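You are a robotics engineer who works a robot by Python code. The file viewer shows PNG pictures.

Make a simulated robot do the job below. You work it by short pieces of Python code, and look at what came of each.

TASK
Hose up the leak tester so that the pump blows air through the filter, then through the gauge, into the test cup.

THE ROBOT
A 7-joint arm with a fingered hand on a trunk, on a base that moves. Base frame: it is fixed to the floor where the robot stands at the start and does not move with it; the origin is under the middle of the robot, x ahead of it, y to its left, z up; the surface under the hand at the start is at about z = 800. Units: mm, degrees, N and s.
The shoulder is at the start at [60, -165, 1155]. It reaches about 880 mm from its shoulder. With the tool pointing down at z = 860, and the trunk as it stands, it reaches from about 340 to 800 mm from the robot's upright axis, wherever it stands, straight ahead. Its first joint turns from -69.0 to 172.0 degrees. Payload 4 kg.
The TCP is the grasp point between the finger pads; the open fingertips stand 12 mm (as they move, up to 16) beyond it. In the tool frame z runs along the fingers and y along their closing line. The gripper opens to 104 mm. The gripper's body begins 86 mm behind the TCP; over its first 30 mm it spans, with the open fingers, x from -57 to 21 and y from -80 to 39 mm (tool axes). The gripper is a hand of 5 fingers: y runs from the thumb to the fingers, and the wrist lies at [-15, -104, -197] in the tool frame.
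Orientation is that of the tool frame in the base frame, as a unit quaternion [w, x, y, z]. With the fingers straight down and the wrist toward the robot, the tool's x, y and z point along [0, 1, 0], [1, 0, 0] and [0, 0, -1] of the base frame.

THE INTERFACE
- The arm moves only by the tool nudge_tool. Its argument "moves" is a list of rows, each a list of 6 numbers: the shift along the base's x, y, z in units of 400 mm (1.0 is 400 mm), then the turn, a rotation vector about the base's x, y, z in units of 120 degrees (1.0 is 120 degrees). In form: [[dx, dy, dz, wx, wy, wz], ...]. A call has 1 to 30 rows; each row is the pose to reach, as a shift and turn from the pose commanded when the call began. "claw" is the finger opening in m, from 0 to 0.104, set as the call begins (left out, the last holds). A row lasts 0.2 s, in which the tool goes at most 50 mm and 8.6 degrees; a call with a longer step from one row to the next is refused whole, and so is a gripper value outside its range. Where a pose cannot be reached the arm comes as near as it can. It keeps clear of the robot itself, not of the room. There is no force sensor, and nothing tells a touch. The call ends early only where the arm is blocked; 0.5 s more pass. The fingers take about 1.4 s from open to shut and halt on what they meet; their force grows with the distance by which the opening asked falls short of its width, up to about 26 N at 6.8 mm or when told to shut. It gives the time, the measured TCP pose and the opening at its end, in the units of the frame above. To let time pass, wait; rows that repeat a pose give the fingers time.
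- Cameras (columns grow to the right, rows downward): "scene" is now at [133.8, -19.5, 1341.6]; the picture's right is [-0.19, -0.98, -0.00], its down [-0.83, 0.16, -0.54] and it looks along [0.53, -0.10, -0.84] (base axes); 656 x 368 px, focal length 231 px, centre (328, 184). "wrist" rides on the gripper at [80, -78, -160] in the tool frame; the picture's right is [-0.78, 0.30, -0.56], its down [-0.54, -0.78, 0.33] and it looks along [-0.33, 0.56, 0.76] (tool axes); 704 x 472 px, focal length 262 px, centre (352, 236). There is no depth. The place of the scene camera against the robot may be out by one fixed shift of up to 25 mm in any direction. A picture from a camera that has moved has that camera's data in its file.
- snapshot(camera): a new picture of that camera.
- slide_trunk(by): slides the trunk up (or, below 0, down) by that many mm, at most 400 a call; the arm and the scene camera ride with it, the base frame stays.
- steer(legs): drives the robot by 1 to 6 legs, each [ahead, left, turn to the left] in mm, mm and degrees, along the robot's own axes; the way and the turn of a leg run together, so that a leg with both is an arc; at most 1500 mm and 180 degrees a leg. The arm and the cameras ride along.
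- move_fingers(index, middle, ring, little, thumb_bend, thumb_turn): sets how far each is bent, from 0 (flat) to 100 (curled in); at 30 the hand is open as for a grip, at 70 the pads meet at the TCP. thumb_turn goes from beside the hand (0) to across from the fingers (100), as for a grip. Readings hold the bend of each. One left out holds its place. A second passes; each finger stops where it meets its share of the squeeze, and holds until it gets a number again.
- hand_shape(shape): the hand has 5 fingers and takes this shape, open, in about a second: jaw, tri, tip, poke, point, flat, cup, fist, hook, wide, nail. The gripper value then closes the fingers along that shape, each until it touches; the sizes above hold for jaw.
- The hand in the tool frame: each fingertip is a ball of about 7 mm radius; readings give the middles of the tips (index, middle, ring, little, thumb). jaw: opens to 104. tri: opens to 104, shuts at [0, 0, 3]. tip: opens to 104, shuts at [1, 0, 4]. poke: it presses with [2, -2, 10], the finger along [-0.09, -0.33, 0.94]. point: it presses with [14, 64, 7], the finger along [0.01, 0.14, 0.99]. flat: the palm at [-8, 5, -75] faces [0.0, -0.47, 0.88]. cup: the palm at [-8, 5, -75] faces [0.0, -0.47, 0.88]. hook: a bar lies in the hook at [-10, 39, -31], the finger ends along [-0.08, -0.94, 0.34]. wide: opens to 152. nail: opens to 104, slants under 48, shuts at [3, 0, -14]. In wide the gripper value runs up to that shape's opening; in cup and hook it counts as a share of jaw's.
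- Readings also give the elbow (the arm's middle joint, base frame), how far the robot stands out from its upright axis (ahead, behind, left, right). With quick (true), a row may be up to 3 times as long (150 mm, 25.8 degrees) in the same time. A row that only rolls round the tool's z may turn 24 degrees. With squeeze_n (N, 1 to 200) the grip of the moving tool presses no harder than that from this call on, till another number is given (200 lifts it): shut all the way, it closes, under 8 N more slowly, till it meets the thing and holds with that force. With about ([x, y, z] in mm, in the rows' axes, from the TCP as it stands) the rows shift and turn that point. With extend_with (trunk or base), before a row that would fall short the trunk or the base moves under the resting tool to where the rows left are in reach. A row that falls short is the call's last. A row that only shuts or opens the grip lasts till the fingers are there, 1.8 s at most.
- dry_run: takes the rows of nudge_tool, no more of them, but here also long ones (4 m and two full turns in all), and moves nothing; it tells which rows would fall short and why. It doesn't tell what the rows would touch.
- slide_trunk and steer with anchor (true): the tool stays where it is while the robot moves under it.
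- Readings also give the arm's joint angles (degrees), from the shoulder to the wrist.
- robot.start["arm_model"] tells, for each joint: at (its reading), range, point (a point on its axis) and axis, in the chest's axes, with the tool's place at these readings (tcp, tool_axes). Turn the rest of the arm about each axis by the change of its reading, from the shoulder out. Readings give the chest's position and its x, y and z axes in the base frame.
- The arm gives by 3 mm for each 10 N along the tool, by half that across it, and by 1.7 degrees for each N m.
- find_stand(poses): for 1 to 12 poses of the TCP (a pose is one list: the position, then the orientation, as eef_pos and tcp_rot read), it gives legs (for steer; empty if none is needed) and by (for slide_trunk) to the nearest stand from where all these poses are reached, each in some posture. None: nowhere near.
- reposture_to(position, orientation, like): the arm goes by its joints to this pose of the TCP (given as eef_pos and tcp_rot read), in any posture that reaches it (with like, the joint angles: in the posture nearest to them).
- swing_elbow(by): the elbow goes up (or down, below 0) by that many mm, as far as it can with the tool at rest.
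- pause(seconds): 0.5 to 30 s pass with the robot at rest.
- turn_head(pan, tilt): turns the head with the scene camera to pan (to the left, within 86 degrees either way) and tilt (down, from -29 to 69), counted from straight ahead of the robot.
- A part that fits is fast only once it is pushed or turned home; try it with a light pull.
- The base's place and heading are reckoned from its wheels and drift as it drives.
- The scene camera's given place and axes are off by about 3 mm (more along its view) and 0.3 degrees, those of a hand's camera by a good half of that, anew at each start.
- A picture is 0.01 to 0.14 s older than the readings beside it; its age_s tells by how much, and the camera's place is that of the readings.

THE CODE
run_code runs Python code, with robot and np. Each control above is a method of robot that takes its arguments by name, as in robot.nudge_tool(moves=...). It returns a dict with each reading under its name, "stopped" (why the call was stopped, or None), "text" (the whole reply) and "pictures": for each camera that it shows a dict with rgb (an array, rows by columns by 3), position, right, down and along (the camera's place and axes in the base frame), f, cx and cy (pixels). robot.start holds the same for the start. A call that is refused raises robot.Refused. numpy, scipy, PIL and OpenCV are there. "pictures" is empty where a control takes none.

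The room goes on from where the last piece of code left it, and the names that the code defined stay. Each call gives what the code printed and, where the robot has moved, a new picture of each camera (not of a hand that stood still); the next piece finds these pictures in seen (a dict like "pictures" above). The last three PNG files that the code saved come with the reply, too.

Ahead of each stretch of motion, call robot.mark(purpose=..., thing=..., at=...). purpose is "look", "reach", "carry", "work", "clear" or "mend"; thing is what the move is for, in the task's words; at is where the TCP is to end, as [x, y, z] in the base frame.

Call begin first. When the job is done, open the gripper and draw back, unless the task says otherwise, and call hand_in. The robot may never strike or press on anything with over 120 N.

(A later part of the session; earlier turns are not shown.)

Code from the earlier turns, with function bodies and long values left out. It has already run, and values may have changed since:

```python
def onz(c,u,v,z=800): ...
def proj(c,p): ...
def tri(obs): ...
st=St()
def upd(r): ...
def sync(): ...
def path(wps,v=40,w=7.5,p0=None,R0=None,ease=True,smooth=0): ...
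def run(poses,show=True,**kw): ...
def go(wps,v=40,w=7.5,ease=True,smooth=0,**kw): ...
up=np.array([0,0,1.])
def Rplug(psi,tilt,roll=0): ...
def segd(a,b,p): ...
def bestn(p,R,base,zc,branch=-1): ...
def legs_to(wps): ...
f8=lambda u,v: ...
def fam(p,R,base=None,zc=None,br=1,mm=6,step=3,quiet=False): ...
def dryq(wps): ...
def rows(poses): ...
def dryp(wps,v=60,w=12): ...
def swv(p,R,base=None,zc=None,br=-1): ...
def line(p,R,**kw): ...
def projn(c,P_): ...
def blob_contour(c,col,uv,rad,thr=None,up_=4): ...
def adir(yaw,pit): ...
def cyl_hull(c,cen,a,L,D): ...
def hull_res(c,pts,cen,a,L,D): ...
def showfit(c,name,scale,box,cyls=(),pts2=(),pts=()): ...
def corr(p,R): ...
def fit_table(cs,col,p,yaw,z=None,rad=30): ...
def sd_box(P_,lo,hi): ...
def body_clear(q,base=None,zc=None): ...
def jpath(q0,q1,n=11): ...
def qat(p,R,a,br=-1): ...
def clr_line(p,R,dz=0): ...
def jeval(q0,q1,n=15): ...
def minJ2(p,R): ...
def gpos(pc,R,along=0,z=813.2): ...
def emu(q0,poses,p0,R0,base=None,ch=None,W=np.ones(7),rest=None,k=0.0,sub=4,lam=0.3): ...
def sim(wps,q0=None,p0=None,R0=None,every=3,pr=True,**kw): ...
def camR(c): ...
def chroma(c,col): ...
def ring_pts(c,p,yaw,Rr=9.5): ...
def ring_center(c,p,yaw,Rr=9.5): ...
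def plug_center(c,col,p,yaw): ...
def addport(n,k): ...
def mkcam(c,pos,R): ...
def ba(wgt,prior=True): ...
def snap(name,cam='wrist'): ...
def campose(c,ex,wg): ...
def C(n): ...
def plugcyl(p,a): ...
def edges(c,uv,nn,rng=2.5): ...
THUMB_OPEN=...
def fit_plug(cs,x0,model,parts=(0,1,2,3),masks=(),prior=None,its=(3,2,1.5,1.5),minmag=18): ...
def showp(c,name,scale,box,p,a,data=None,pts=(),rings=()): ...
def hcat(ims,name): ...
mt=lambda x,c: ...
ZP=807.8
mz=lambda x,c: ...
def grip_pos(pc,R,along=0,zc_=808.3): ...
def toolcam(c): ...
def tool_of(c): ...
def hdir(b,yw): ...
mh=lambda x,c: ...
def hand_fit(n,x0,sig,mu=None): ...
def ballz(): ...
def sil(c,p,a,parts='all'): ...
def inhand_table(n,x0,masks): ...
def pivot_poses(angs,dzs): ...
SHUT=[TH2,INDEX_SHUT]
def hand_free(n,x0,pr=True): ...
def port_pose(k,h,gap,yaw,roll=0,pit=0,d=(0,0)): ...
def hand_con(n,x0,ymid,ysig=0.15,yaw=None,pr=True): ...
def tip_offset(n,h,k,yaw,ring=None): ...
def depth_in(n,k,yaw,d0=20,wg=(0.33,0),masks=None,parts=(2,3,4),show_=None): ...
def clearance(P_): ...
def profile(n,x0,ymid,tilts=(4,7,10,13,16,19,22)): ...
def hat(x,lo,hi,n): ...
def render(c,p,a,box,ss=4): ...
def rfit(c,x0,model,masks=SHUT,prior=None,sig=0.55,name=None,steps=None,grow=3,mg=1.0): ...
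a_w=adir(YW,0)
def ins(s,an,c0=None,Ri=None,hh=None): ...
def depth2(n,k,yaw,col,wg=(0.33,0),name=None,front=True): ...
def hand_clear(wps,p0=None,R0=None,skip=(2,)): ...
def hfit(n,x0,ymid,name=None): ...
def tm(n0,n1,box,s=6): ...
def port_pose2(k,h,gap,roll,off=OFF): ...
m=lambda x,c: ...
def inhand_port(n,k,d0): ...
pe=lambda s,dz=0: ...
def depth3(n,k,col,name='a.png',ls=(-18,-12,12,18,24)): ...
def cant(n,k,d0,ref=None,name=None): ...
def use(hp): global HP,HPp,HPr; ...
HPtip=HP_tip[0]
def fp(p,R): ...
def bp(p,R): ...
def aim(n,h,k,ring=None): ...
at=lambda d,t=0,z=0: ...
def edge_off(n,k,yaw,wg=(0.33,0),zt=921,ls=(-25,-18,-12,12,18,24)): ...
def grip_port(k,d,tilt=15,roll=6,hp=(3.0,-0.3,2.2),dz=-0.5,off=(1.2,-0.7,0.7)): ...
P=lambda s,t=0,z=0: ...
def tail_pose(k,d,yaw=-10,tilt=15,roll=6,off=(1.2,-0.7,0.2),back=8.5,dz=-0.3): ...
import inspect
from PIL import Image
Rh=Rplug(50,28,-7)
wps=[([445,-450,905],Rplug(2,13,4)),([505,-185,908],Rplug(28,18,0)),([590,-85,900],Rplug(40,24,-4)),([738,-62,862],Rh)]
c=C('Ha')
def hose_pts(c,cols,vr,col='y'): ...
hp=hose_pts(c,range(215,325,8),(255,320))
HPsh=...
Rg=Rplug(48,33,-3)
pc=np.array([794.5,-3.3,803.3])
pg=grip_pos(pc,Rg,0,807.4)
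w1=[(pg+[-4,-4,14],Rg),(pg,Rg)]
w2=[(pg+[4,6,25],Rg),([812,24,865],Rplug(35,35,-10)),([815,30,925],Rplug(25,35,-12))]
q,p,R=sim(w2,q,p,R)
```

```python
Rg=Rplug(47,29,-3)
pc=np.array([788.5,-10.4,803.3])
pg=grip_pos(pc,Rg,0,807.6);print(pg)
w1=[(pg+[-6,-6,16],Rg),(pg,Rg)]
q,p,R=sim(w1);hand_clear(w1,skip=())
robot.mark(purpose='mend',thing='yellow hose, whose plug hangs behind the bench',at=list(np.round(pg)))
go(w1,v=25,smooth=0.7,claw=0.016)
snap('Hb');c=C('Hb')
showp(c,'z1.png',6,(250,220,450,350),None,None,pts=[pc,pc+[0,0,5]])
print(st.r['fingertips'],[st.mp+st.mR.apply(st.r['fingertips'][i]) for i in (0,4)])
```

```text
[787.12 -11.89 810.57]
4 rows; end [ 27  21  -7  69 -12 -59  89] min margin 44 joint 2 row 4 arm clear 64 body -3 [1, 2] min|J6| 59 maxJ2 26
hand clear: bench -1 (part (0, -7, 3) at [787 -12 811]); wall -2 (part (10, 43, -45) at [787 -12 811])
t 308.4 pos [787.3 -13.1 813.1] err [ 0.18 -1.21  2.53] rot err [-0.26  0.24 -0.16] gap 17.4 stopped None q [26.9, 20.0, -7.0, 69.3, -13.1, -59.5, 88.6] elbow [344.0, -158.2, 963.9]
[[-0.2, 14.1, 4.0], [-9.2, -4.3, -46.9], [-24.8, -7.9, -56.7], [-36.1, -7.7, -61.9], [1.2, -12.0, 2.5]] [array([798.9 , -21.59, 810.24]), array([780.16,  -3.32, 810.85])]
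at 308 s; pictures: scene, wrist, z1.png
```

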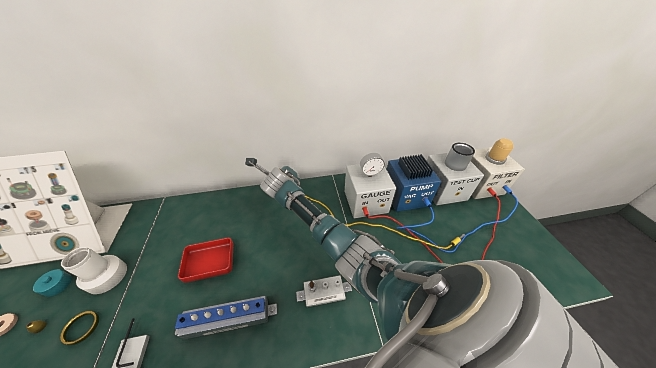

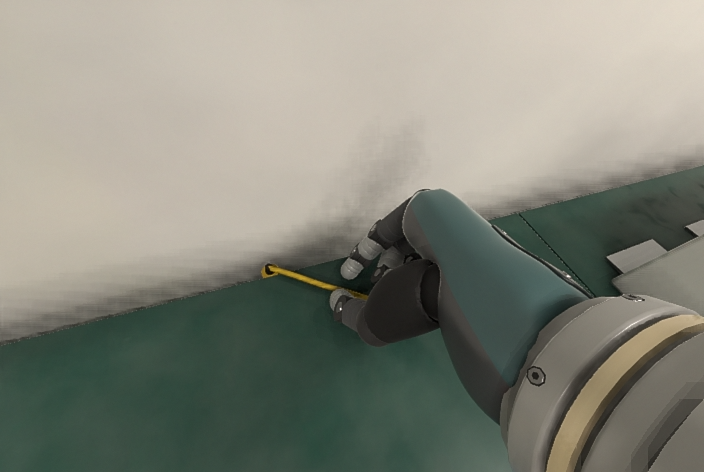

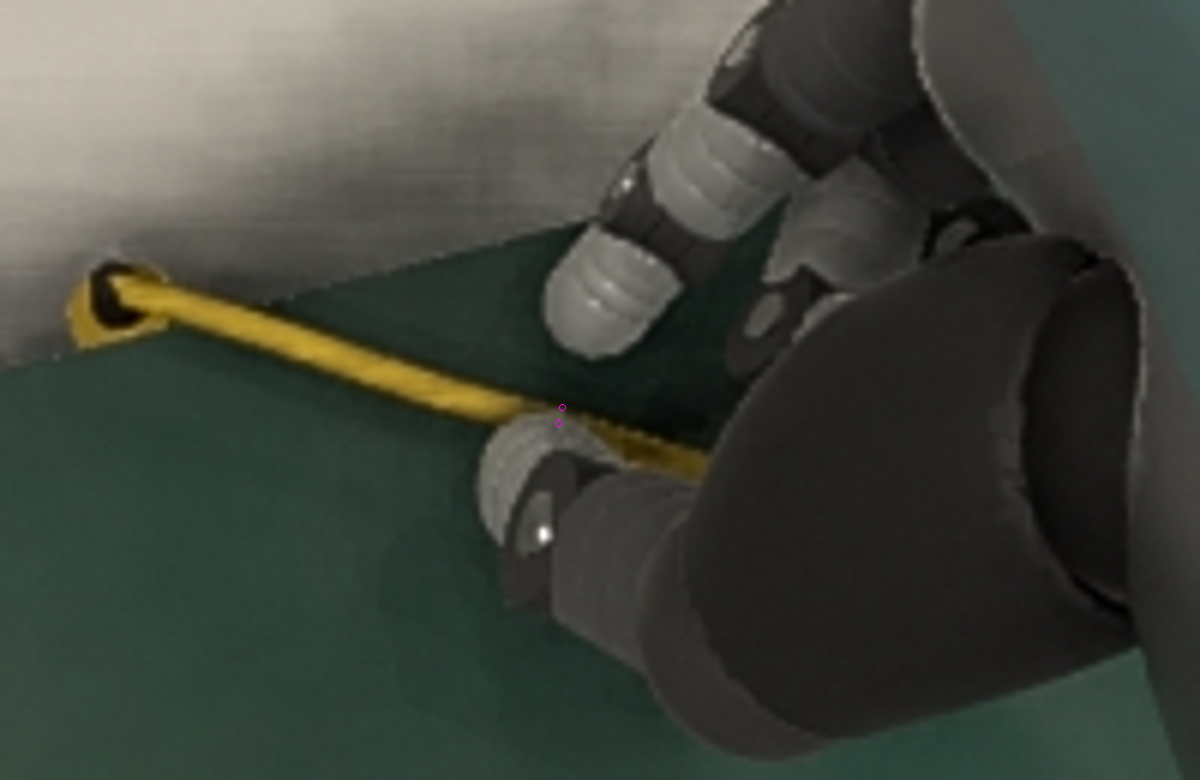

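```python
ca,cb=C('Ha'),C('Hb')
print(tri([(ca,195+160/10,245+200/10),(cb,250+120/6,220+288/6)]))
hpb=hose_pts(cb,range(280,332,6),(262,294))
for z in (801,803.3,806):
    A=np.array([onz(ca,u,v,z) for u,v,w in hp[1:]]);B=np.array([onz(cb,u,v,z) for u,v,w in hpb])
    print(z,np.round([b[0]-np.interp(b[1],A[::-1,1],A[::-1,0]) for b in B],1))
for z in (799,801,803):
    print(z,[round((lambda p:p[0]-0.093*p[1])(onz(c_,u,v,z)),1) for c_,u,v in [(ca,195+.0,245+29.8),(ca,195+70,245+18.8),(cb,250,220+371/6),(cb,250+500/6,220+243/6)]])
print(st.r['bend'])
```

```text
(array([829.5 ,  33.71, 800.6 ]), [array([-0.1,  0.2]), array([ 0.1, -0.3])])
801 [ 3.  -0.2 -0.2 -0.4 -0.2 -0.5 -0.2 -0.5  0. ]
803.3 [ 3.3  0.1 -0.2 -0.5 -0.3 -0.5 -0.2 -0.6 -0. ]
806 [ 3.7  0.6 -0.3 -0.6 -0.4 -0.6 -0.3 -0.7 -0.1]
799 [np.float64(819.4), np.float64(818.6), np.float64(819.5), np.float64(819.3)]
801 [np.float64(818.1), np.float64(817.3), np.float64(818.4), np.float64(818.2)]
803 [np.float64(816.7), np.float64(815.9), np.float64(817.3), np.float64(817.1)]
[65.0, 93.0, 95.0, 96.0, 63.0, 100.0]
at 308 s; pictures: none, as the robot has not moved
```

```python
run([(pg+[0,0,1.3],Rg)]*3,claw=0,squeeze_n=10)
snap('Hc');c=C('Hc')
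showp(c,'z1.png',6,(250,220,450,350),None,None)
print(st.r['fingertips'],[st.mp+st.mR.apply(st.r['fingertips'][i]) for i in (0,4)],st.r['bend'])
```

```text
t 309.5 pos [787.6 -12.1 813.6] err [ 0.48 -0.21  1.73] rot err [-0.22  0.13 -0.17] gap 0.0 stopped None q [26.9, 20.0, -7.0, 69.5, -13.0, -59.7, 88.5] elbow [344.6, -158.1, 963.6]
[[1.6, 3.8, 3.4], [-9.2, -4.3, -46.9], [-25.2, -6.9, -56.7], [-36.1, -7.7, -61.9], [0.9, -7.2, 3.0]] [array([792.53, -12.56, 811.59]), array([783.97,  -5.63, 811.02])] [69.0, 93.0, 95.0, 96.0, 70.0, 100.0]
at 309 s; pictures: scene, wrist, z1.png
```

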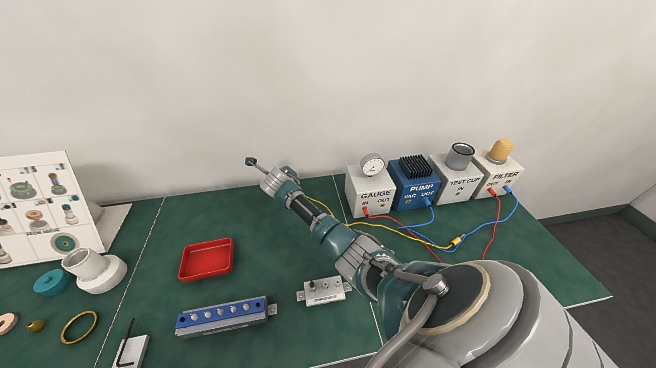

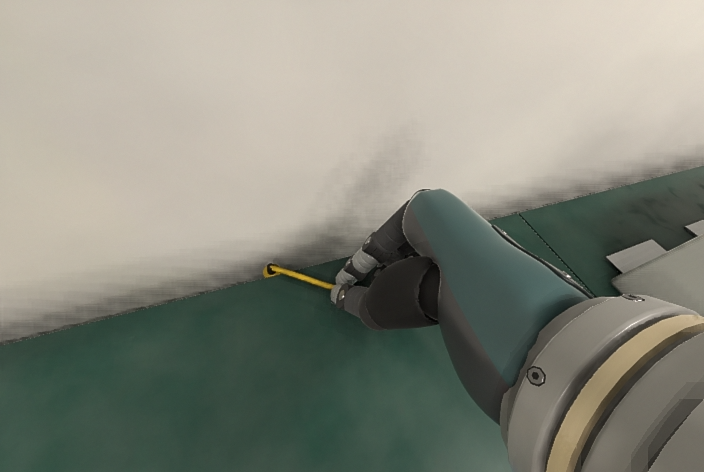

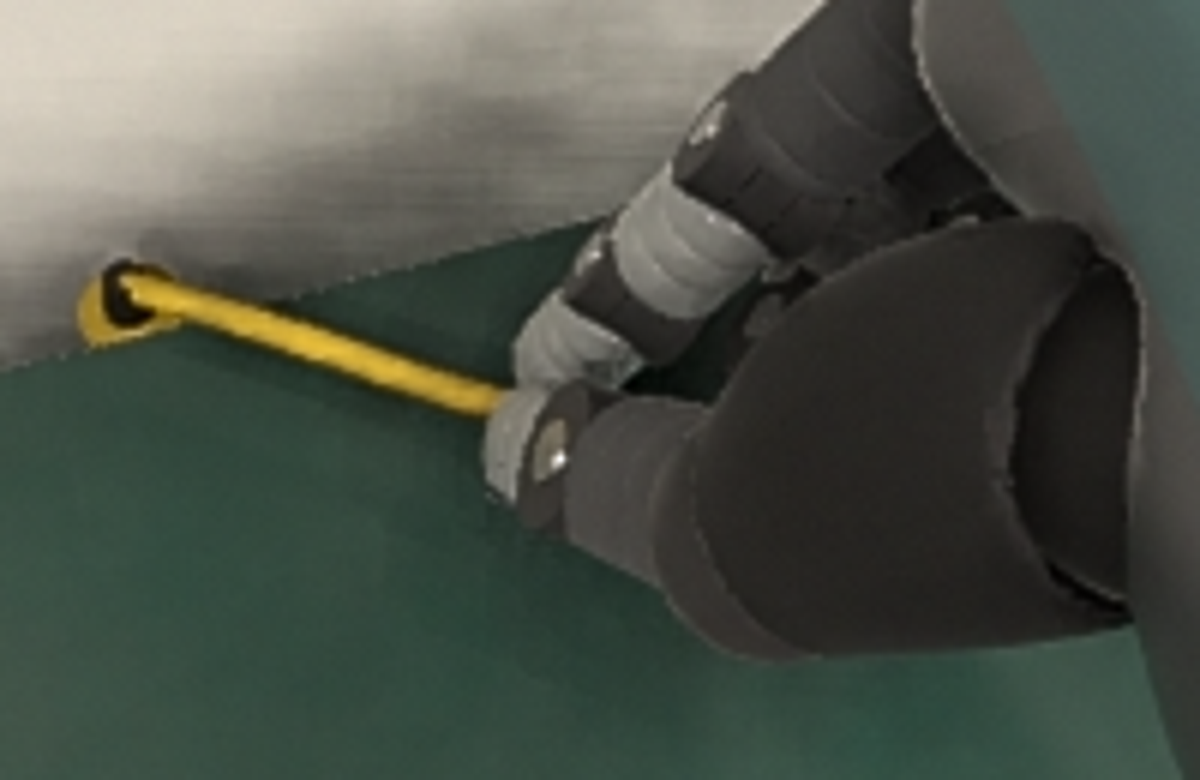

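```python
go([(pg+[1,2,17],Rg)],v=7)
snap('Hd');c=C('Hd')
showp(c,'z1.png',6,(250,220,450,350),None,None)
print(st.r['fingertips'],[st.mp+st.mR.apply(st.r['fingertips'][i]) for i in (0,4)],st.r['bend'])
```

```text
t 310.8 pos [790.3  -9.2 827.2] err [ 2.18  0.69 -0.37] rot err [-0.22  0.13 -0.17] gap 0.0 stopped None q [27.6, 21.0, -8.0, 71.4, -11.7, -62.2, 88.4] elbow [349.3, -160.9, 967.1]
[[4.5, -2.0, 1.4], [-9.4, -3.3, -53.0], [-24.5, -6.2, -60.0], [-37.7, -7.3, -65.9], [-6.5, 1.1, 1.4]] [array([791.97,  -4.43, 828.03]), array([787.83, -13.78, 822.91])] [72.0, 96.0, 98.0, 99.0, 70.0, 100.0]
at 311 s; pictures: scene, wrist, z1.png
```

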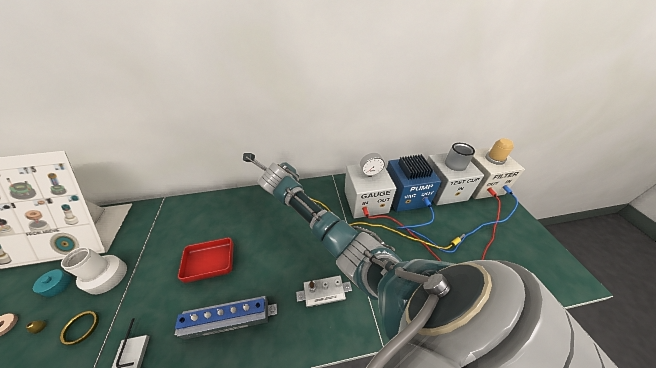

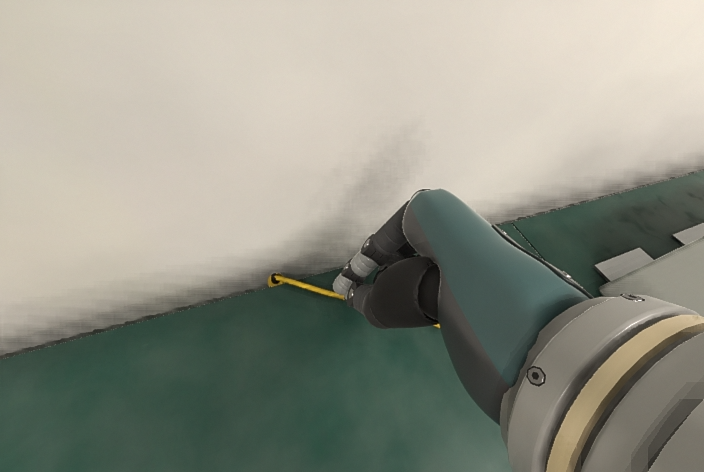

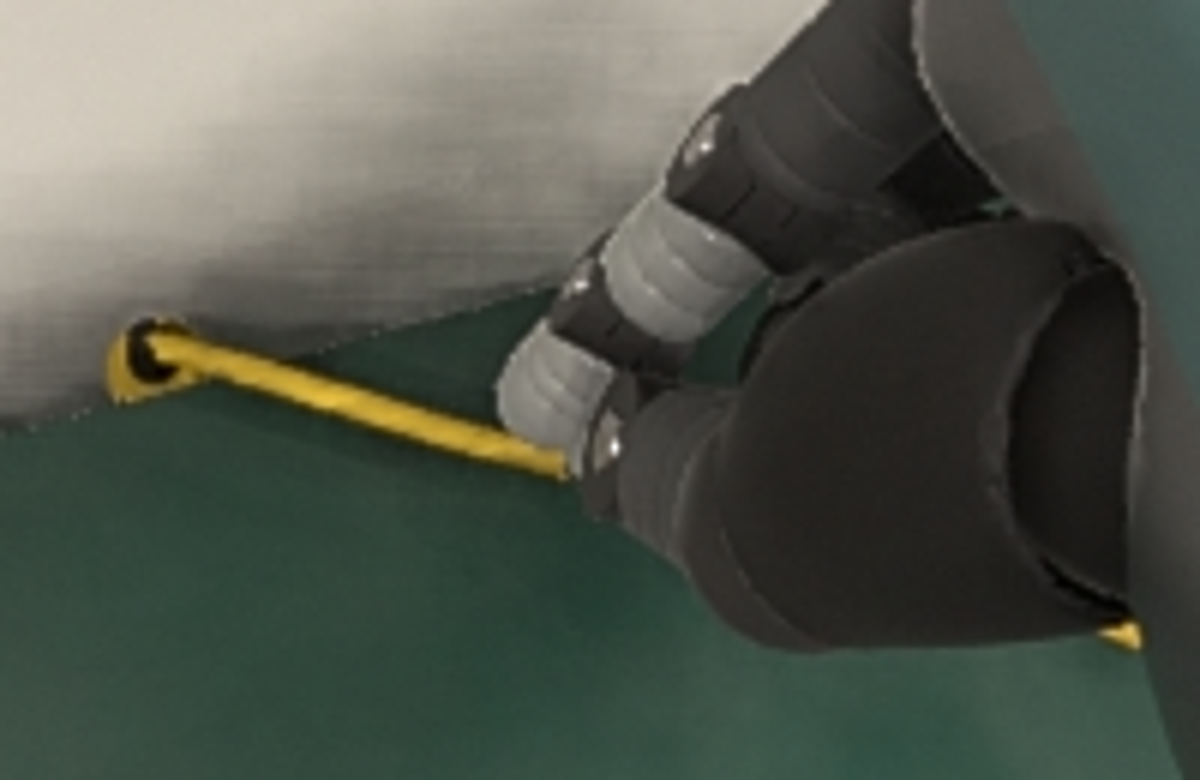

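```python
cd=C('Hd');hpd=hose_pts(cd,range(290,342,6),(270,305))
A=np.array([onz(cd,u,v,804.5) for u,v,w in hpd]);print(A[:,:2])
k=np.polyfit(A[:-1,1],A[:-1,0],1);y=-10.;pc=np.array([np.polyval(k,y),y,804.5]);print(pc,np.degrees(np.arctan2(1,k[0])))
Rg=Rplug(48,27,-3)
pg=grip_pos(pc,Rg,0,808.2)+Rg.apply([0,-0.8,0]);print(pg)
run([(st.p,st.R)]*2,claw=0.014)
go([(pg+[0,0,4],Rg),(pg,Rg)],v=8)
snap('He');print(st.r['fingertips'],[st.mp+st.mR.apply(st.r['fingertips'][i]) for i in (0,4)],st.r['bend'])
run([(pg,Rg)]*4,claw=0.0005)
snap('Hf');print(st.r['fingertips'],[st.mp+st.mR.apply(st.r['fingertips'][i]) for i in (0,4)],st.r['bend'])
hcat([showp(C(n),None,6,(300,240,420,340),None,None) for n in('He','Hf')],'z1.png')
```

```text
[[819.07  25.4 ]
 [815.68  21.49]
 [812.02  17.69]
 [808.91  13.7 ]
 [805.31   9.92]
 [801.97   6.04]
 [798.62   2.18]
 [795.46  -1.74]
 [792.15  -5.6 ]]
[788.04 -10.   804.5 ] 48.842325189601546
[786.17 -10.88 811.2 ]
t 312.1 pos [790.2  -9.2 827.1] err [ 2.08  0.69 -0.47] rot err [-0.29  0.23 -0.06] gap 12.9 stopped None q [27.6, 21.0, -8.0, 71.4, -11.7, -62.2, 88.4] elbow [349.3, -160.9, 967.1]
t 313.2 pos [787.8 -11.8 814.5] err [ 1.63 -0.92  3.3 ] rot err [-0.02 -0.2   0.1 ] gap 13.3 stopped None q [27.6, 20.9, -8.6, 69.1, -11.7, -60.7, 87.4] elbow [346.3, -162.8, 965.7]
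[[0.4, 14.3, 4.4], [-8.6, -3.3, -46.8], [-25.2, -6.8, -54.6], [-36.9, -8.7, -61.9], [-0.4, -15.6, 2.9]] [array([800.16, -19.72, 811.56]), array([776.97,  -0.78, 810.88])] [64.0, 93.0, 95.0, 96.0, 64.0, 100.0]
t 314.9 pos [787.2 -10.9 814.1] err [ 1.03 -0.02  2.9 ] rot err [0.09 0.09 0.17] gap 0.1 stopped None q [27.8, 20.8, -8.6, 68.9, -11.6, -60.6, 87.4] elbow [346.3, -162.8, 965.7]
[[2.5, 4.6, 3.9], [-8.6, -3.3, -46.8], [-25.2, -6.8, -54.6], [-36.9, -8.7, -61.9], [1.7, -6.7, 3.8]] [array([793.38, -11.06, 811.99]), array([784.47,  -4.11, 811.15])] [67.0, 93.0, 95.0, 96.0, 70.0, 100.0]
at 315 s; pictures: scene, wrist, z1.png
```

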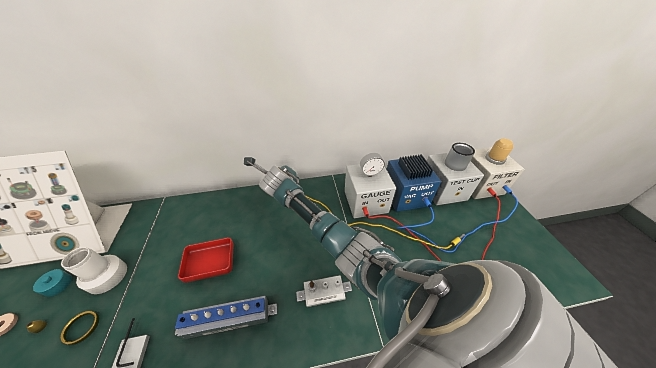

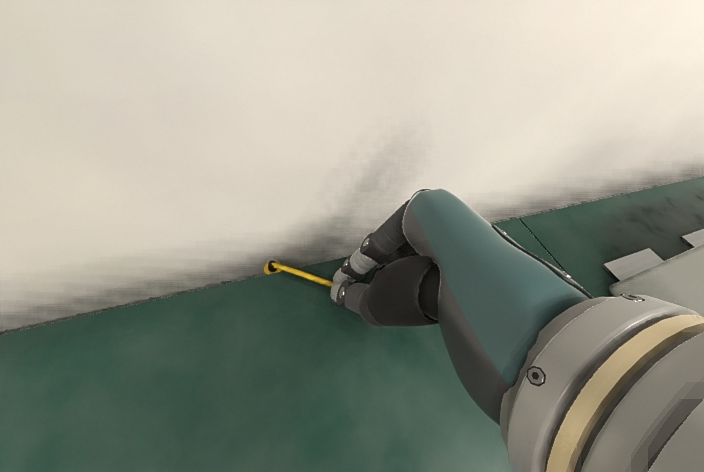

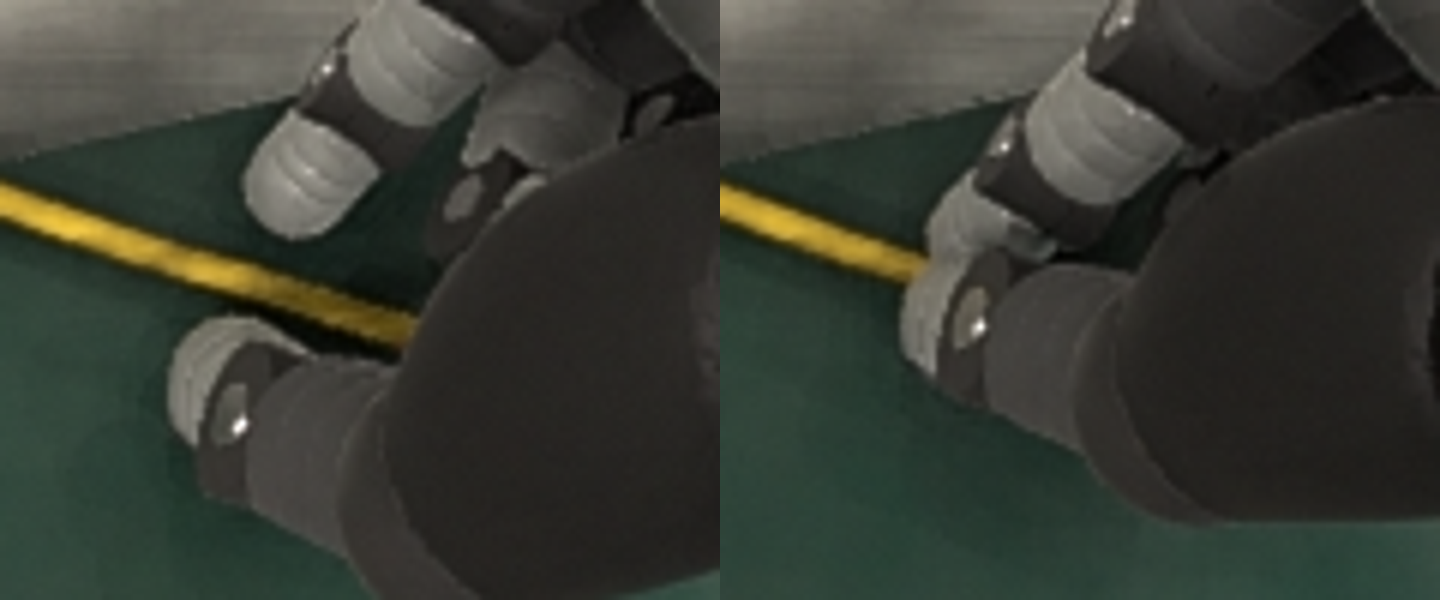

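```python
run([(pg+[0,0,d],Rg) for d in (2,4,7,12,18,24)])
snap('Hg');print(st.r['fingertips'],[st.mp+st.mR.apply(st.r['fingertips'][i]) for i in (0,4)],st.r['bend'])
showp(C('Hg'),'z1.png',6,(250,220,450,350),None,None)
```

```text
t 318.6 pos [787.2 -12.5 834.8] err [ 1.03 -1.62 -0.4 ] rot err [-0.07 -0.1   0.11] gap 0.1 stopped None q [27.8, 21.4, -7.9, 72.7, -10.6, -64.3, 85.6] elbow [350.6, -163.7, 967.2]
[[2.0, 0.6, 3.8], [-9.1, -3.3, -52.9], [-25.1, -6.7, -60.8], [-35.4, -7.5, -66.2], [-0.7, -8.2, 3.5]] [array([790.09, -10.38, 832.36]), array([781.89,  -6.44, 830.92])] [70.0, 97.0, 99.0, 99.0, 70.0, 100.0]
at 319 s; pictures: scene, wrist, z1.png
```

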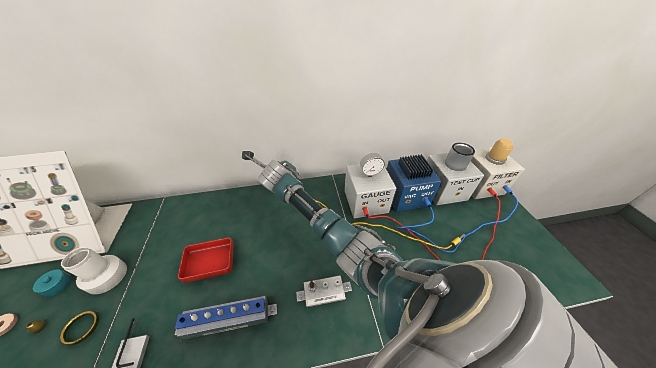

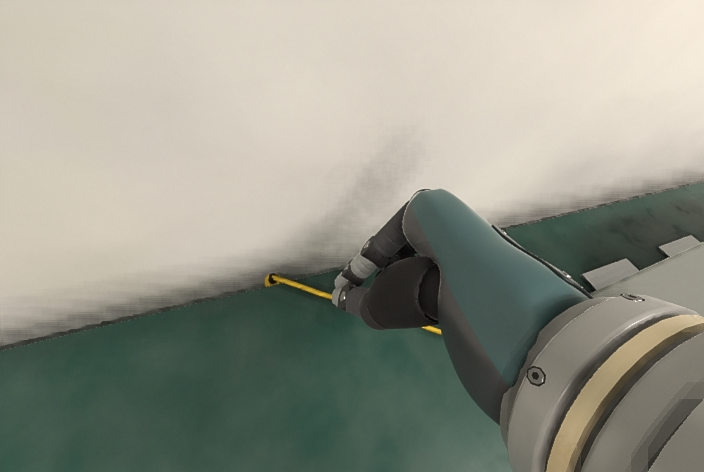

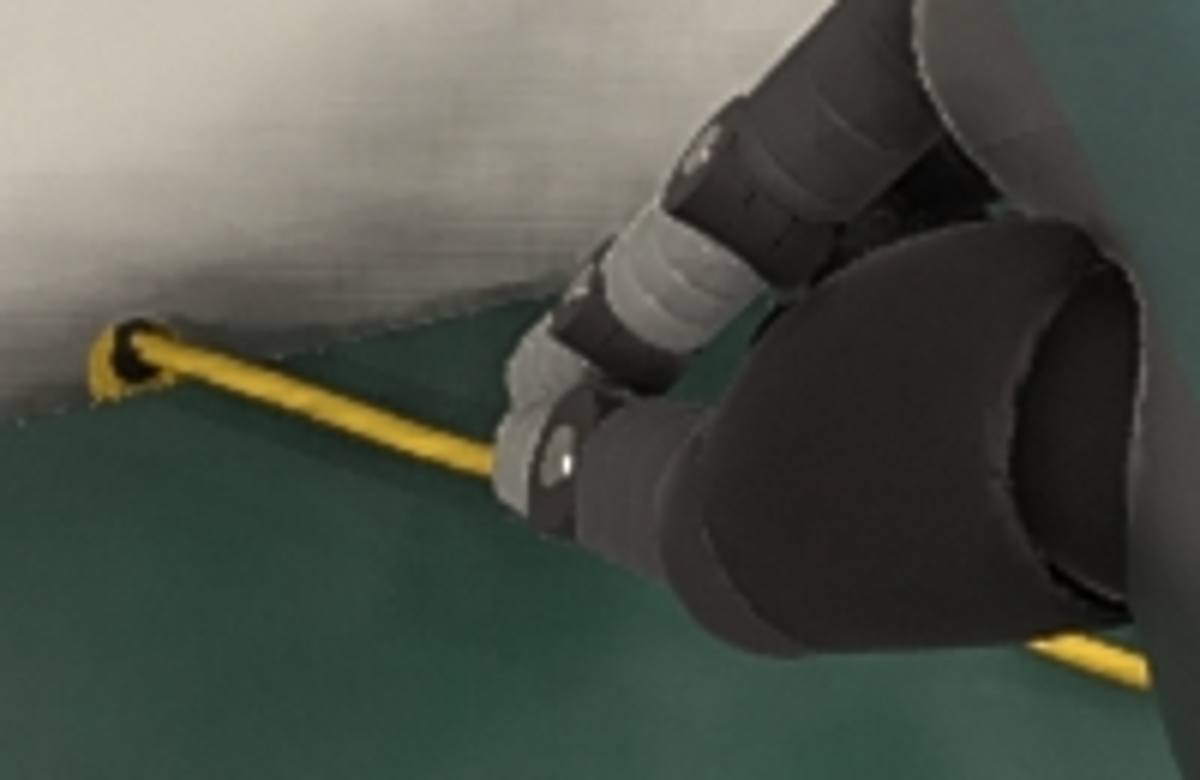

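```python
use(HPtip)
Ry2=Rplug(-72,14)
pc=np.array([405.5,-498,807.8]);pg=grip_pos(pc,Ry2,0.5,808.0)
wps=[([720,-40,870],Rplug(44,25,-3)),([590,-90,895],Rplug(32,22,0)),([505,-200,895],Rplug(12,18,0)),([450,-380,880],Rplug(-35,14,0)),(pg+[0,0,40],Ry2)]
q,p,R=sim(wps);hand_clear(wps)
q,p,R=sim([(pg,Ry2)],q,p,R)
h0=np.array([0,-1.5,4.5,14,-1.])
pp,Rp=port_pose2('gO',h0,24,8)
w3=[(pg+[0,0,50],Ry2),([440,-400,870],Rplug(-40,14,4)),(pp,Rp)]
q,p,R=sim(w3,q,p,R);hand_clear(w3,pg,Ry2)
print(clr_line(pg,Ry2));print(clr_line(pp,Rp))
```

```text
22 rows; end [  10   16   69   95  -48 -115  105] min margin 0 joint 6 row 11 arm clear 53 body 23 [2, 3] min|J6| 68 maxJ2 23
hand clear: boxes 21 (part (10, 55, -45) at [ 541 -154  895]); wall -7 (part (10, 55, -45) at [781 -13 838])
1 rows; end [  10   14   70   90  -47 -110  110] min margin 5 joint 6 row 1 arm clear 50 body -2 [1, 2] min|J6| 110 maxJ2 14
12 rows; end [   1    1   48  120  -27 -102   73] min margin 0 joint 6 row 2 arm clear 49 body 19 [1, 2] min|J6| 102 maxJ2 15
hand clear: 
 -45:m29/c49 -30:m21/c49 -15:m10/c49 0:m3/c49 15:m-4/c49 30:m-7/c49 45:m-8/c49 60:m-6/c49 75:m1/c49
 -45:m6/c61 -30:m11/c71 -15:m16/c56 0:m13/c56 15:m9/c66 30:m6/c92 45:m6/c118 60:m10/c129 75:m14/c129
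at 319 s; pictures: none, as the robot has not moved
```

```python
for dz in (0,60,120):
    print('dz',dz)
    for R in (Rplug(-72,14),Rplug(-72,20),Rplug(-72,14,5)): print(clr_line(pg,R,dz))
    print('gO',clr_line(pp,Rp,dz))
    pc_,Rc_=port_pose2('cI',h0,24,8);print('cI',clr_line(pc_,Rc_,dz))
def trace(wps,q0=None,p0=None,R0=None,k=2):
    q0=st.r['joint angles'] if q0 is None else q0;p0=st.p if p0 is None else p0;R0=st.R if R0 is None else R0
    ps=path(wps,p0=np.array(p0,float),R0=R0,smooth=1);o=emu(q0,ps,np.array(p0,float),R0,sub=2)
    for (p,R),q in list(zip(ps,o))[::k]: print(np.round(p).astype(int),np.round(q).astype(int))
wps=[([720,-40,870],Rplug(44,25,-3)),([590,-90,895],Rplug(36,25,0)),([505,-200,890],Rplug(28,25,0)),([450,-430,875],Rplug(0,22,0)),([420,-490,865],Rplug(-35,22,0)),(pg+[0,0,40],Rplug(-72,20))]
sim(wps);trace(wps)
```

```text
dz 0
 -45:m29/c49 -30:m21/c49 -15:m10/c49 0:m3/c49 15:m-4/c49 30:m-7/c49 45:m-8/c49 60:m-6/c49 75:m1/c49
 -45:m30/c49 -30:m22/c49 -15:m14/c49 0:m4/c49 15:m-1/c49 30:m-6/c49 45:m-6/c49 60:m-4/c49 75:m-3/c50
 -45:m29/c60 -30:m21/c58 -15:m10/c63 0:m4/c62 15:m-3/c65 30:m-5/c65 45:m-5/c65 60:m-2/c66 75:m-0/c66
gO  -45:m6/c61 -30:m11/c71 -15:m16/c56 0:m13/c56 15:m9/c66 30:m6/c92 45:m6/c118 60:m10/c129 75:m14/c129
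cI  -45:m42/c108 -30:m38/c87 -15:m32/c84 0:m30/c79 15:m29/c90 30:m29/c112 45:m32/c114 60:m25/c114 75:m11/c115
dz 60
 -45:m33/c49 -30:m24/c49 -15:m18/c49 0:m9/c49 15:m5/c49 30:m1/c49 45:m1/c49 60:m4/c49 75:m2/c49
 -45:m30/c49 -30:m29/c49 -15:m22/c49 0:m13/c49 15:m8/c49 30:m4/c49 45:m2/c49 60:m4/c50 75:m-2/c50
 -45:m33/c66 -30:m25/c65 -15:m18/c65 0:m10/c65 15:m6/c65 30:m4/c65 45:m4/c65 60:m7/c66 75:m1/c66
gO  -45:m5/c113 -30:m8/c119 -15:m15/c117 0:m21/c118 15:m18/c129 30:m16/c129 45:m16/c129 60:m17/c129 75:m22/c129
cI  -45:m43/c113 -30:m44/c113 -15:m42/c113 0:m40/c113 15:m38/c113 30:m39/c114 45:m38/c114 60:m30/c114 75:m18/c115
dz 120
 -45:m34/c49 -30:m32/c49 -15:m23/c49 0:m18/c49 15:m13/c49 30:m11/c49 45:m11/c49 60:m11/c49 75:m1/c49
 -45:m31/c49 -30:m31/c49 -15:m27/c49 0:m22/c49 15:m16/c49 30:m13/c49 45:m12/c49 60:m6/c50 75:m-4/c50
 -45:m34/c65 -30:m33/c65 -15:m27/c65 0:m20/c65 15:m16/c65 30:m13/c65 45:m13/c65 60:m10/c66 75:m3/c66
gO  -45:m5/c129 -30:m7/c129 -15:m13/c129 0:m18/c129 15:m28/c129 30:m26/c129 45:m25/c129 60:m25/c129 75:m28/c130
cI  -45:m38/c113 -30:m43/c113 -15:m42/c113 0:m42/c113 15:m44/c113 30:m47/c114 45:m42/c114 60:m35/c114 75:m25/c115
26 rows; end [  -4   20   58   98  -31 -115  123] min margin 0 joint 6 row 23 arm clear 70 body 23 [2, 3] min|J6| 68 maxJ2 24
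[768 -19 845] [ 25  22  -7  78 -10 -68  86]
[701 -47 873] [ 15  23  -4  98 -11 -82  87]
[630 -75 887] [  5  23   0 114 -12 -91  90]
[ 568 -118  894] [ -7  23   6 126 -12 -96  92]
[ 521 -181  891] [-20  23  16 134 -10 -93  94]
[ 493 -252  887] [-30  21  27 135  -6 -91  96]
[ 474 -328  882] [-34  19  38 132  -2 -89  96]
[ 456 -403  877] [-37  18  47 127   1 -88  97]
[ 442 -447  872] [-34  18  50 122  -2 -93 101]
[ 429 -472  868] [ -29   19   51  118   -7 -101  108]
[ 418 -490  863] [ -24   20   52  113  -12 -109  115]
[ 411 -494  858] [ -17   21   53  107  -17 -115  121]
[ 405 -496  853] [  -8   21   56  100  -25 -115  124]
at 319 s; pictures: none, as the robot has not moved
```

```python
robot.mark(purpose='reach',thing='free plug of the yellow hose',at=list(np.round(pg)))
r=robot.slide_trunk(by=115);upd(r);sync();print(st.p,r['chest position'],r['joint angles'])
Ry2=Rplug(-72,14,2);pg=grip_pos(pc,Ry2,0.5,808.0)
wps=[([600,-80,930],Rplug(32,22,0)),([500,-200,905],Rplug(12,20,0)),([440,-420,880],Rplug(-35,18,2)),(pg+[0,0,40],Ry2)]
q,p,R=sim(wps);hand_clear(wps);trace(wps,k=3)
```

```text
[787.4 -11.7 949.5] [18.6, -24.9, 1356.4] [27.9, 21.6, -8.4, 72.6, -10.5, -64.3, 86.1]
22 rows; end [  -8   20   54   81  -16 -109  136] min margin 6 joint 6 row 22 arm clear 82 body 24 [2, 3] min|J6| 67 maxJ2 22
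hand clear: boxes 34 (part (10, 55, -45) at [ 535 -158  914]); wall -8 (part (10, 55, -45) at [781 -14 949])
[768 -19 947] [ 24  22  -7  77 -11 -67  88]
[660 -58 936] [  8  21  -4  99 -16 -82  94]
[ 568 -119  922] [ -7  18   1 113 -21 -91 102]
[ 501 -208  905] [-19  16  10 119 -22 -94 109]
[ 470 -309  893] [-22  14  24 115 -19 -98 116]
[ 443 -407  881] [ -20   14   38  106  -16 -101  121]
[ 421 -460  865] [ -13   16   47   93  -16 -106  129]
[ 403 -497  851] [  -8   20   54   81  -16 -109  136]
at 321 s; pictures: scene, wrist
```

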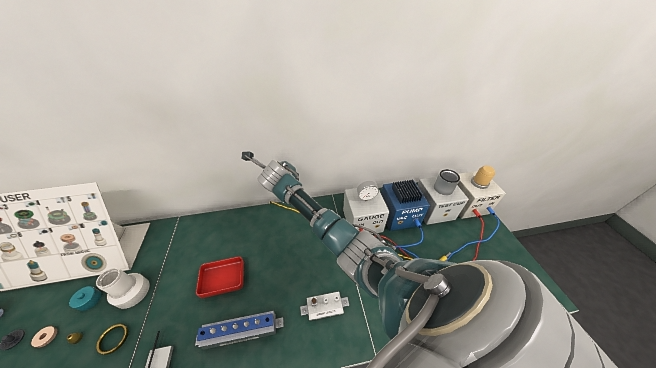

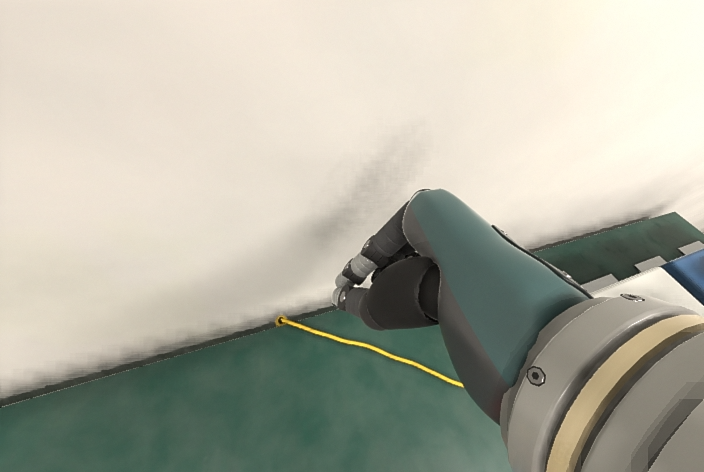

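```python
snap('Hh');c=C('Hh');print(c['position'],st.r['chest axes'])
hcat([showp(c,None,10,(250,295,320,355),None,None),showp(c,None,10,(0,360,70,420),None,None)],'z1.png')
```

```text
[ 722.57   46.42 1126.65] [[0.874, 0.4859, -0.0026], [-0.4859, 0.874, 0.0028], [0.0037, -0.0012, 1.0]]
at 323 s; pictures: z1.png
```

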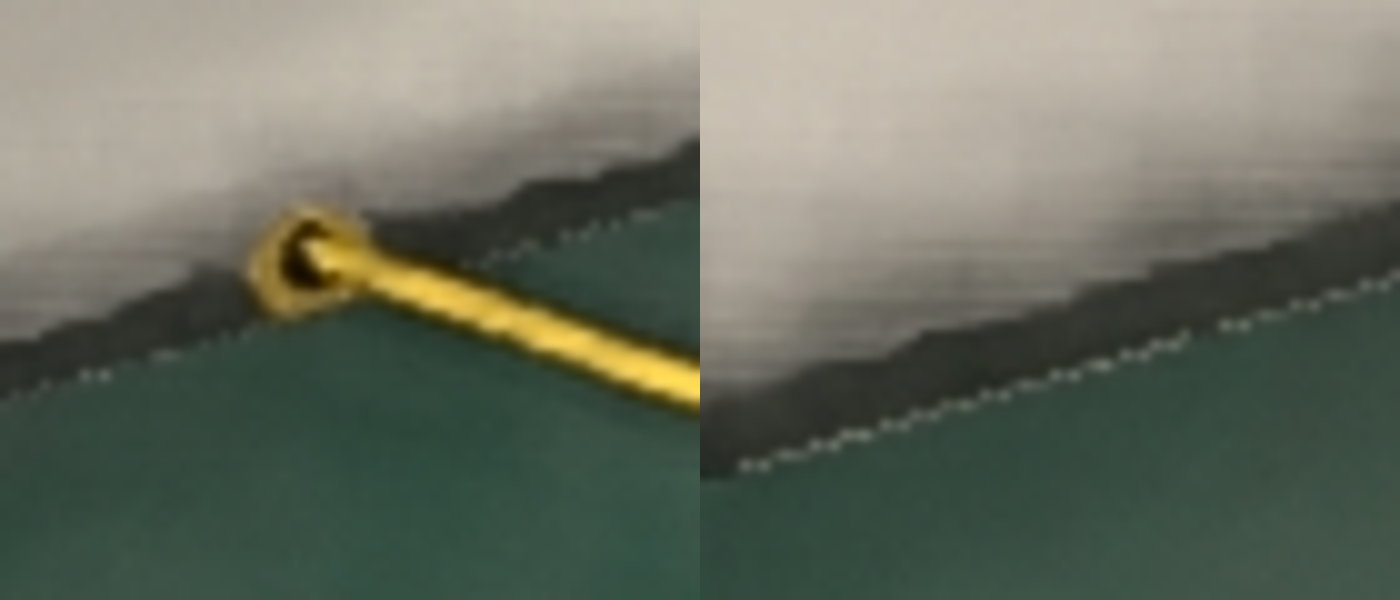

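```python
print(tri([(C('Hg'),250+136/6,220+345/6),(C('Hh'),250+31.3,295+25.0),(C('He'),0,0)][:2]))
print(tri([(C('Ha'),195+160/10,245+200/10),(C('Hh'),250+31.3,295+25.0)]))
go(wps,smooth=1.5,claw=0.025)
snap('Hi');c=C('Hi')
u,v=proj(c,pc).astype(int)
showp(c,'z1.png',6,(u-100,v-65,u+100,v+65),pc,adir(-72,0))
```

```text
(array([831.85,  33.31, 796.37]), [array([ 0.4, -0.1]), array([-0.3,  0.1])])
(array([830.53,  33.43, 799.77]), [array([ 0.3, -0.2]), array([-0.2,  0.2])])
t 329.5 pos [ 404.  -497.3  851.6] err [ 0.76 -0.16  0.32] rot err [ 0.16  0.27 -0.15] gap 25.5 stopped None q [-7.0, 20.0, 54.4, 81.7, -17.1, -110.3, 134.8] elbow [185.3, -266.5, 1043.6]
at 330 s; pictures: scene, wrist, z1.png
```

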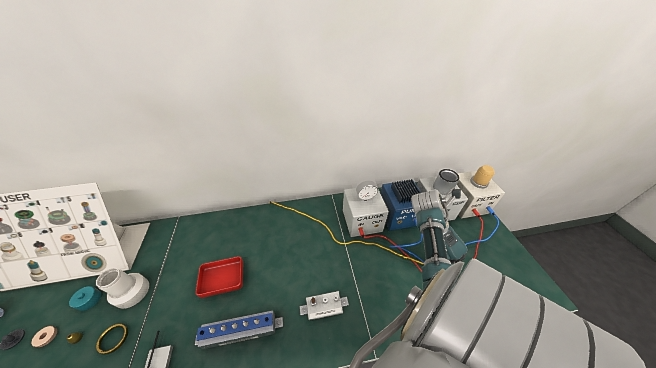

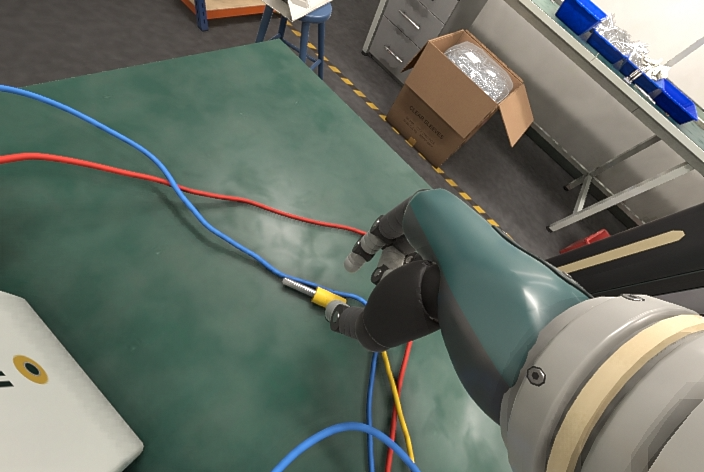

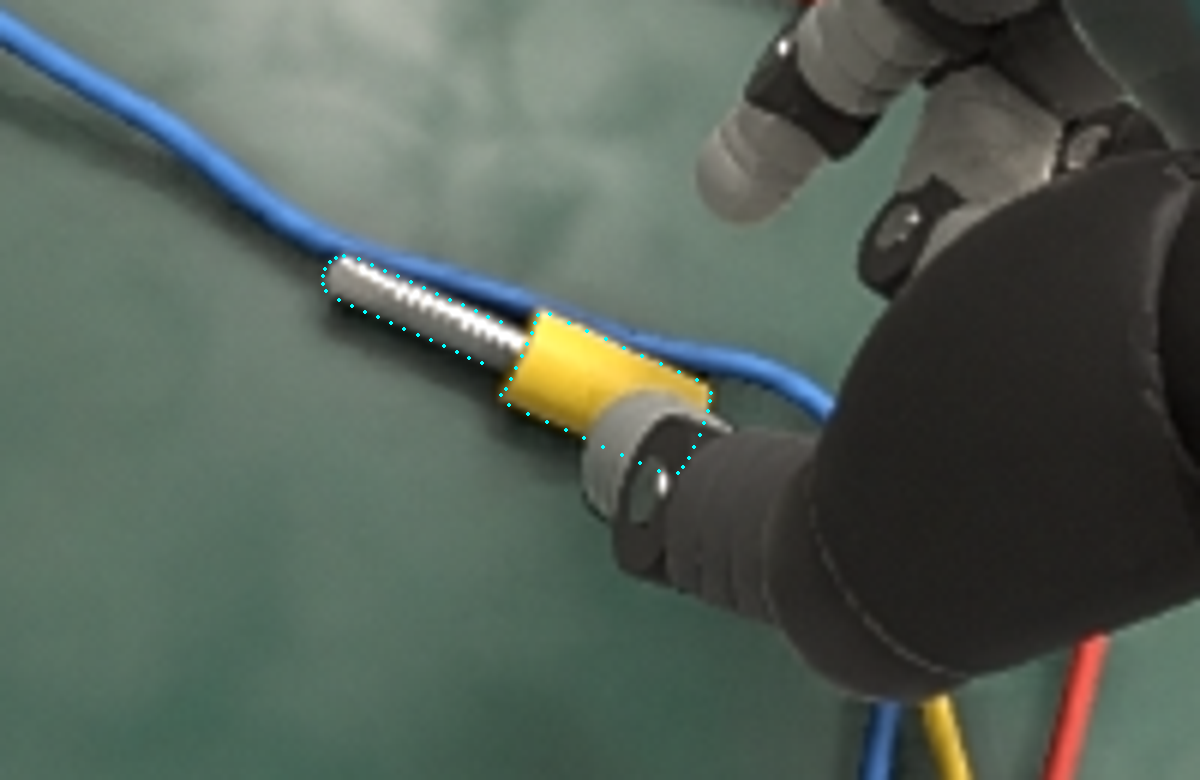

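```python
x,rms,data=fit_plug([c],[405.5,-498,-72],mz,masks=[THUMB_OPEN]);print(x,rms)
pc=np.array([x[0],x[1],ZP]);a_=adir(x[2],0);l_=np.cross(up,a_)
for uu,vv in [(330,240),(430,272),(520,300),(600,331),(660,347),(720,360),(780,375),(825,408)]:
    p=onz(c,u-100+uu/6,v-65+vv/6,803.2);print(np.round([(p-pc)@a_,(p-pc)@l_],1))
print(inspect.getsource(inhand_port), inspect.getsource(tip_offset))
```

```text
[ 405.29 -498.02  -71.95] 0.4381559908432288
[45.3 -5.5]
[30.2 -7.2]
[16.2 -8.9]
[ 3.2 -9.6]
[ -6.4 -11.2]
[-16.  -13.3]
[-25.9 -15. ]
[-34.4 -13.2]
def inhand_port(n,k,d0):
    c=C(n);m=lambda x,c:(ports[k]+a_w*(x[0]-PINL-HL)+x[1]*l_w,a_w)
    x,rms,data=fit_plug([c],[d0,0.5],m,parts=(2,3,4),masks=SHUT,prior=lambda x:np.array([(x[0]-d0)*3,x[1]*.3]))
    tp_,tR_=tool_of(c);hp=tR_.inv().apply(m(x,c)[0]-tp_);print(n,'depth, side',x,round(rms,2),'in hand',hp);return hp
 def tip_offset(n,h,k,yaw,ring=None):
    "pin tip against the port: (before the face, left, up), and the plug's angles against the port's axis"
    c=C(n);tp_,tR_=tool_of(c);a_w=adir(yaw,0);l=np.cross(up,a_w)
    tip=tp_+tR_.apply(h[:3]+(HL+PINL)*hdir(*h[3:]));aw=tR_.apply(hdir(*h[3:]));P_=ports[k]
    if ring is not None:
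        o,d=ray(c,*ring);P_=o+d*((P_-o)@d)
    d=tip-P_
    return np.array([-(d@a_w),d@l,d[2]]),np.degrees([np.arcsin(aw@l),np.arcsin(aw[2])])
at 330 s; pictures: none, as the robot has not moved
```

```python
Ry2=Rplug(x[2],14,-3);pg=grip_pos(pc,Ry2,0.3,808.7)
sim([(pg,Ry2)])
go([(pg+[0,0,10],Ry2),(pg,Ry2)],v=22)
run([(pg,Ry2)]*3,claw=0,squeeze_n=9)
snap('Hj');print(st.r['fingertips'],[st.mp+st.mR.apply(st.r['fingertips'][i]) for i in (0,4)])
xx,h,hf=inhand_table('Hj',x,SHUT)
showp(C('Hj'),'z1.png',6,(250,220,450,350),*mz(xx,0))
```

```text
1 rows; end [  -4   21   51   69  -20 -105  139] min margin 10 joint 6 row 1 arm clear 40 body -2 [1, 2] min|J6| 105 maxJ2 21
t 330.6 pos [ 403.  -497.2  814.2] err [-0.25 -0.32  2.12] rot err [0.12 0.25 0.  ] gap 25.6 stopped None q [-4.0, 21.3, 50.9, 70.6, -20.5, -106.1, 137.9] elbow [210.5, -263.3, 1045.3]
t 332.6 pos [ 401.5 -498.4  814.5] err [-1.75 -1.52  2.42] rot err [0.29 0.28 0.07] gap 5.9 stopped None q [-4.1, 21.3, 51.0, 70.5, -20.4, -106.0, 137.8] elbow [204.2, -263.7, 1044.9]
[[0.5, 11.5, 3.7], [-8.1, -2.5, -55.0], [-24.5, -7.4, -63.4], [-36.0, -6.4, -69.1], [-0.5, -12.2, 3.3]] [array([ 390.83, -503.33,  811.67]), array([ 412.99, -494.94,  810.5 ])]
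Hj bench [ 403.11 -498.34  -69.74] 0.98 | in hand [-0.67 -1.27  5.95 13.67 -2.18] | by size [-0.24  1.34  5.73 13.7  -4.07] 0.87
at 333 s; pictures: scene, wrist, z1.png
```

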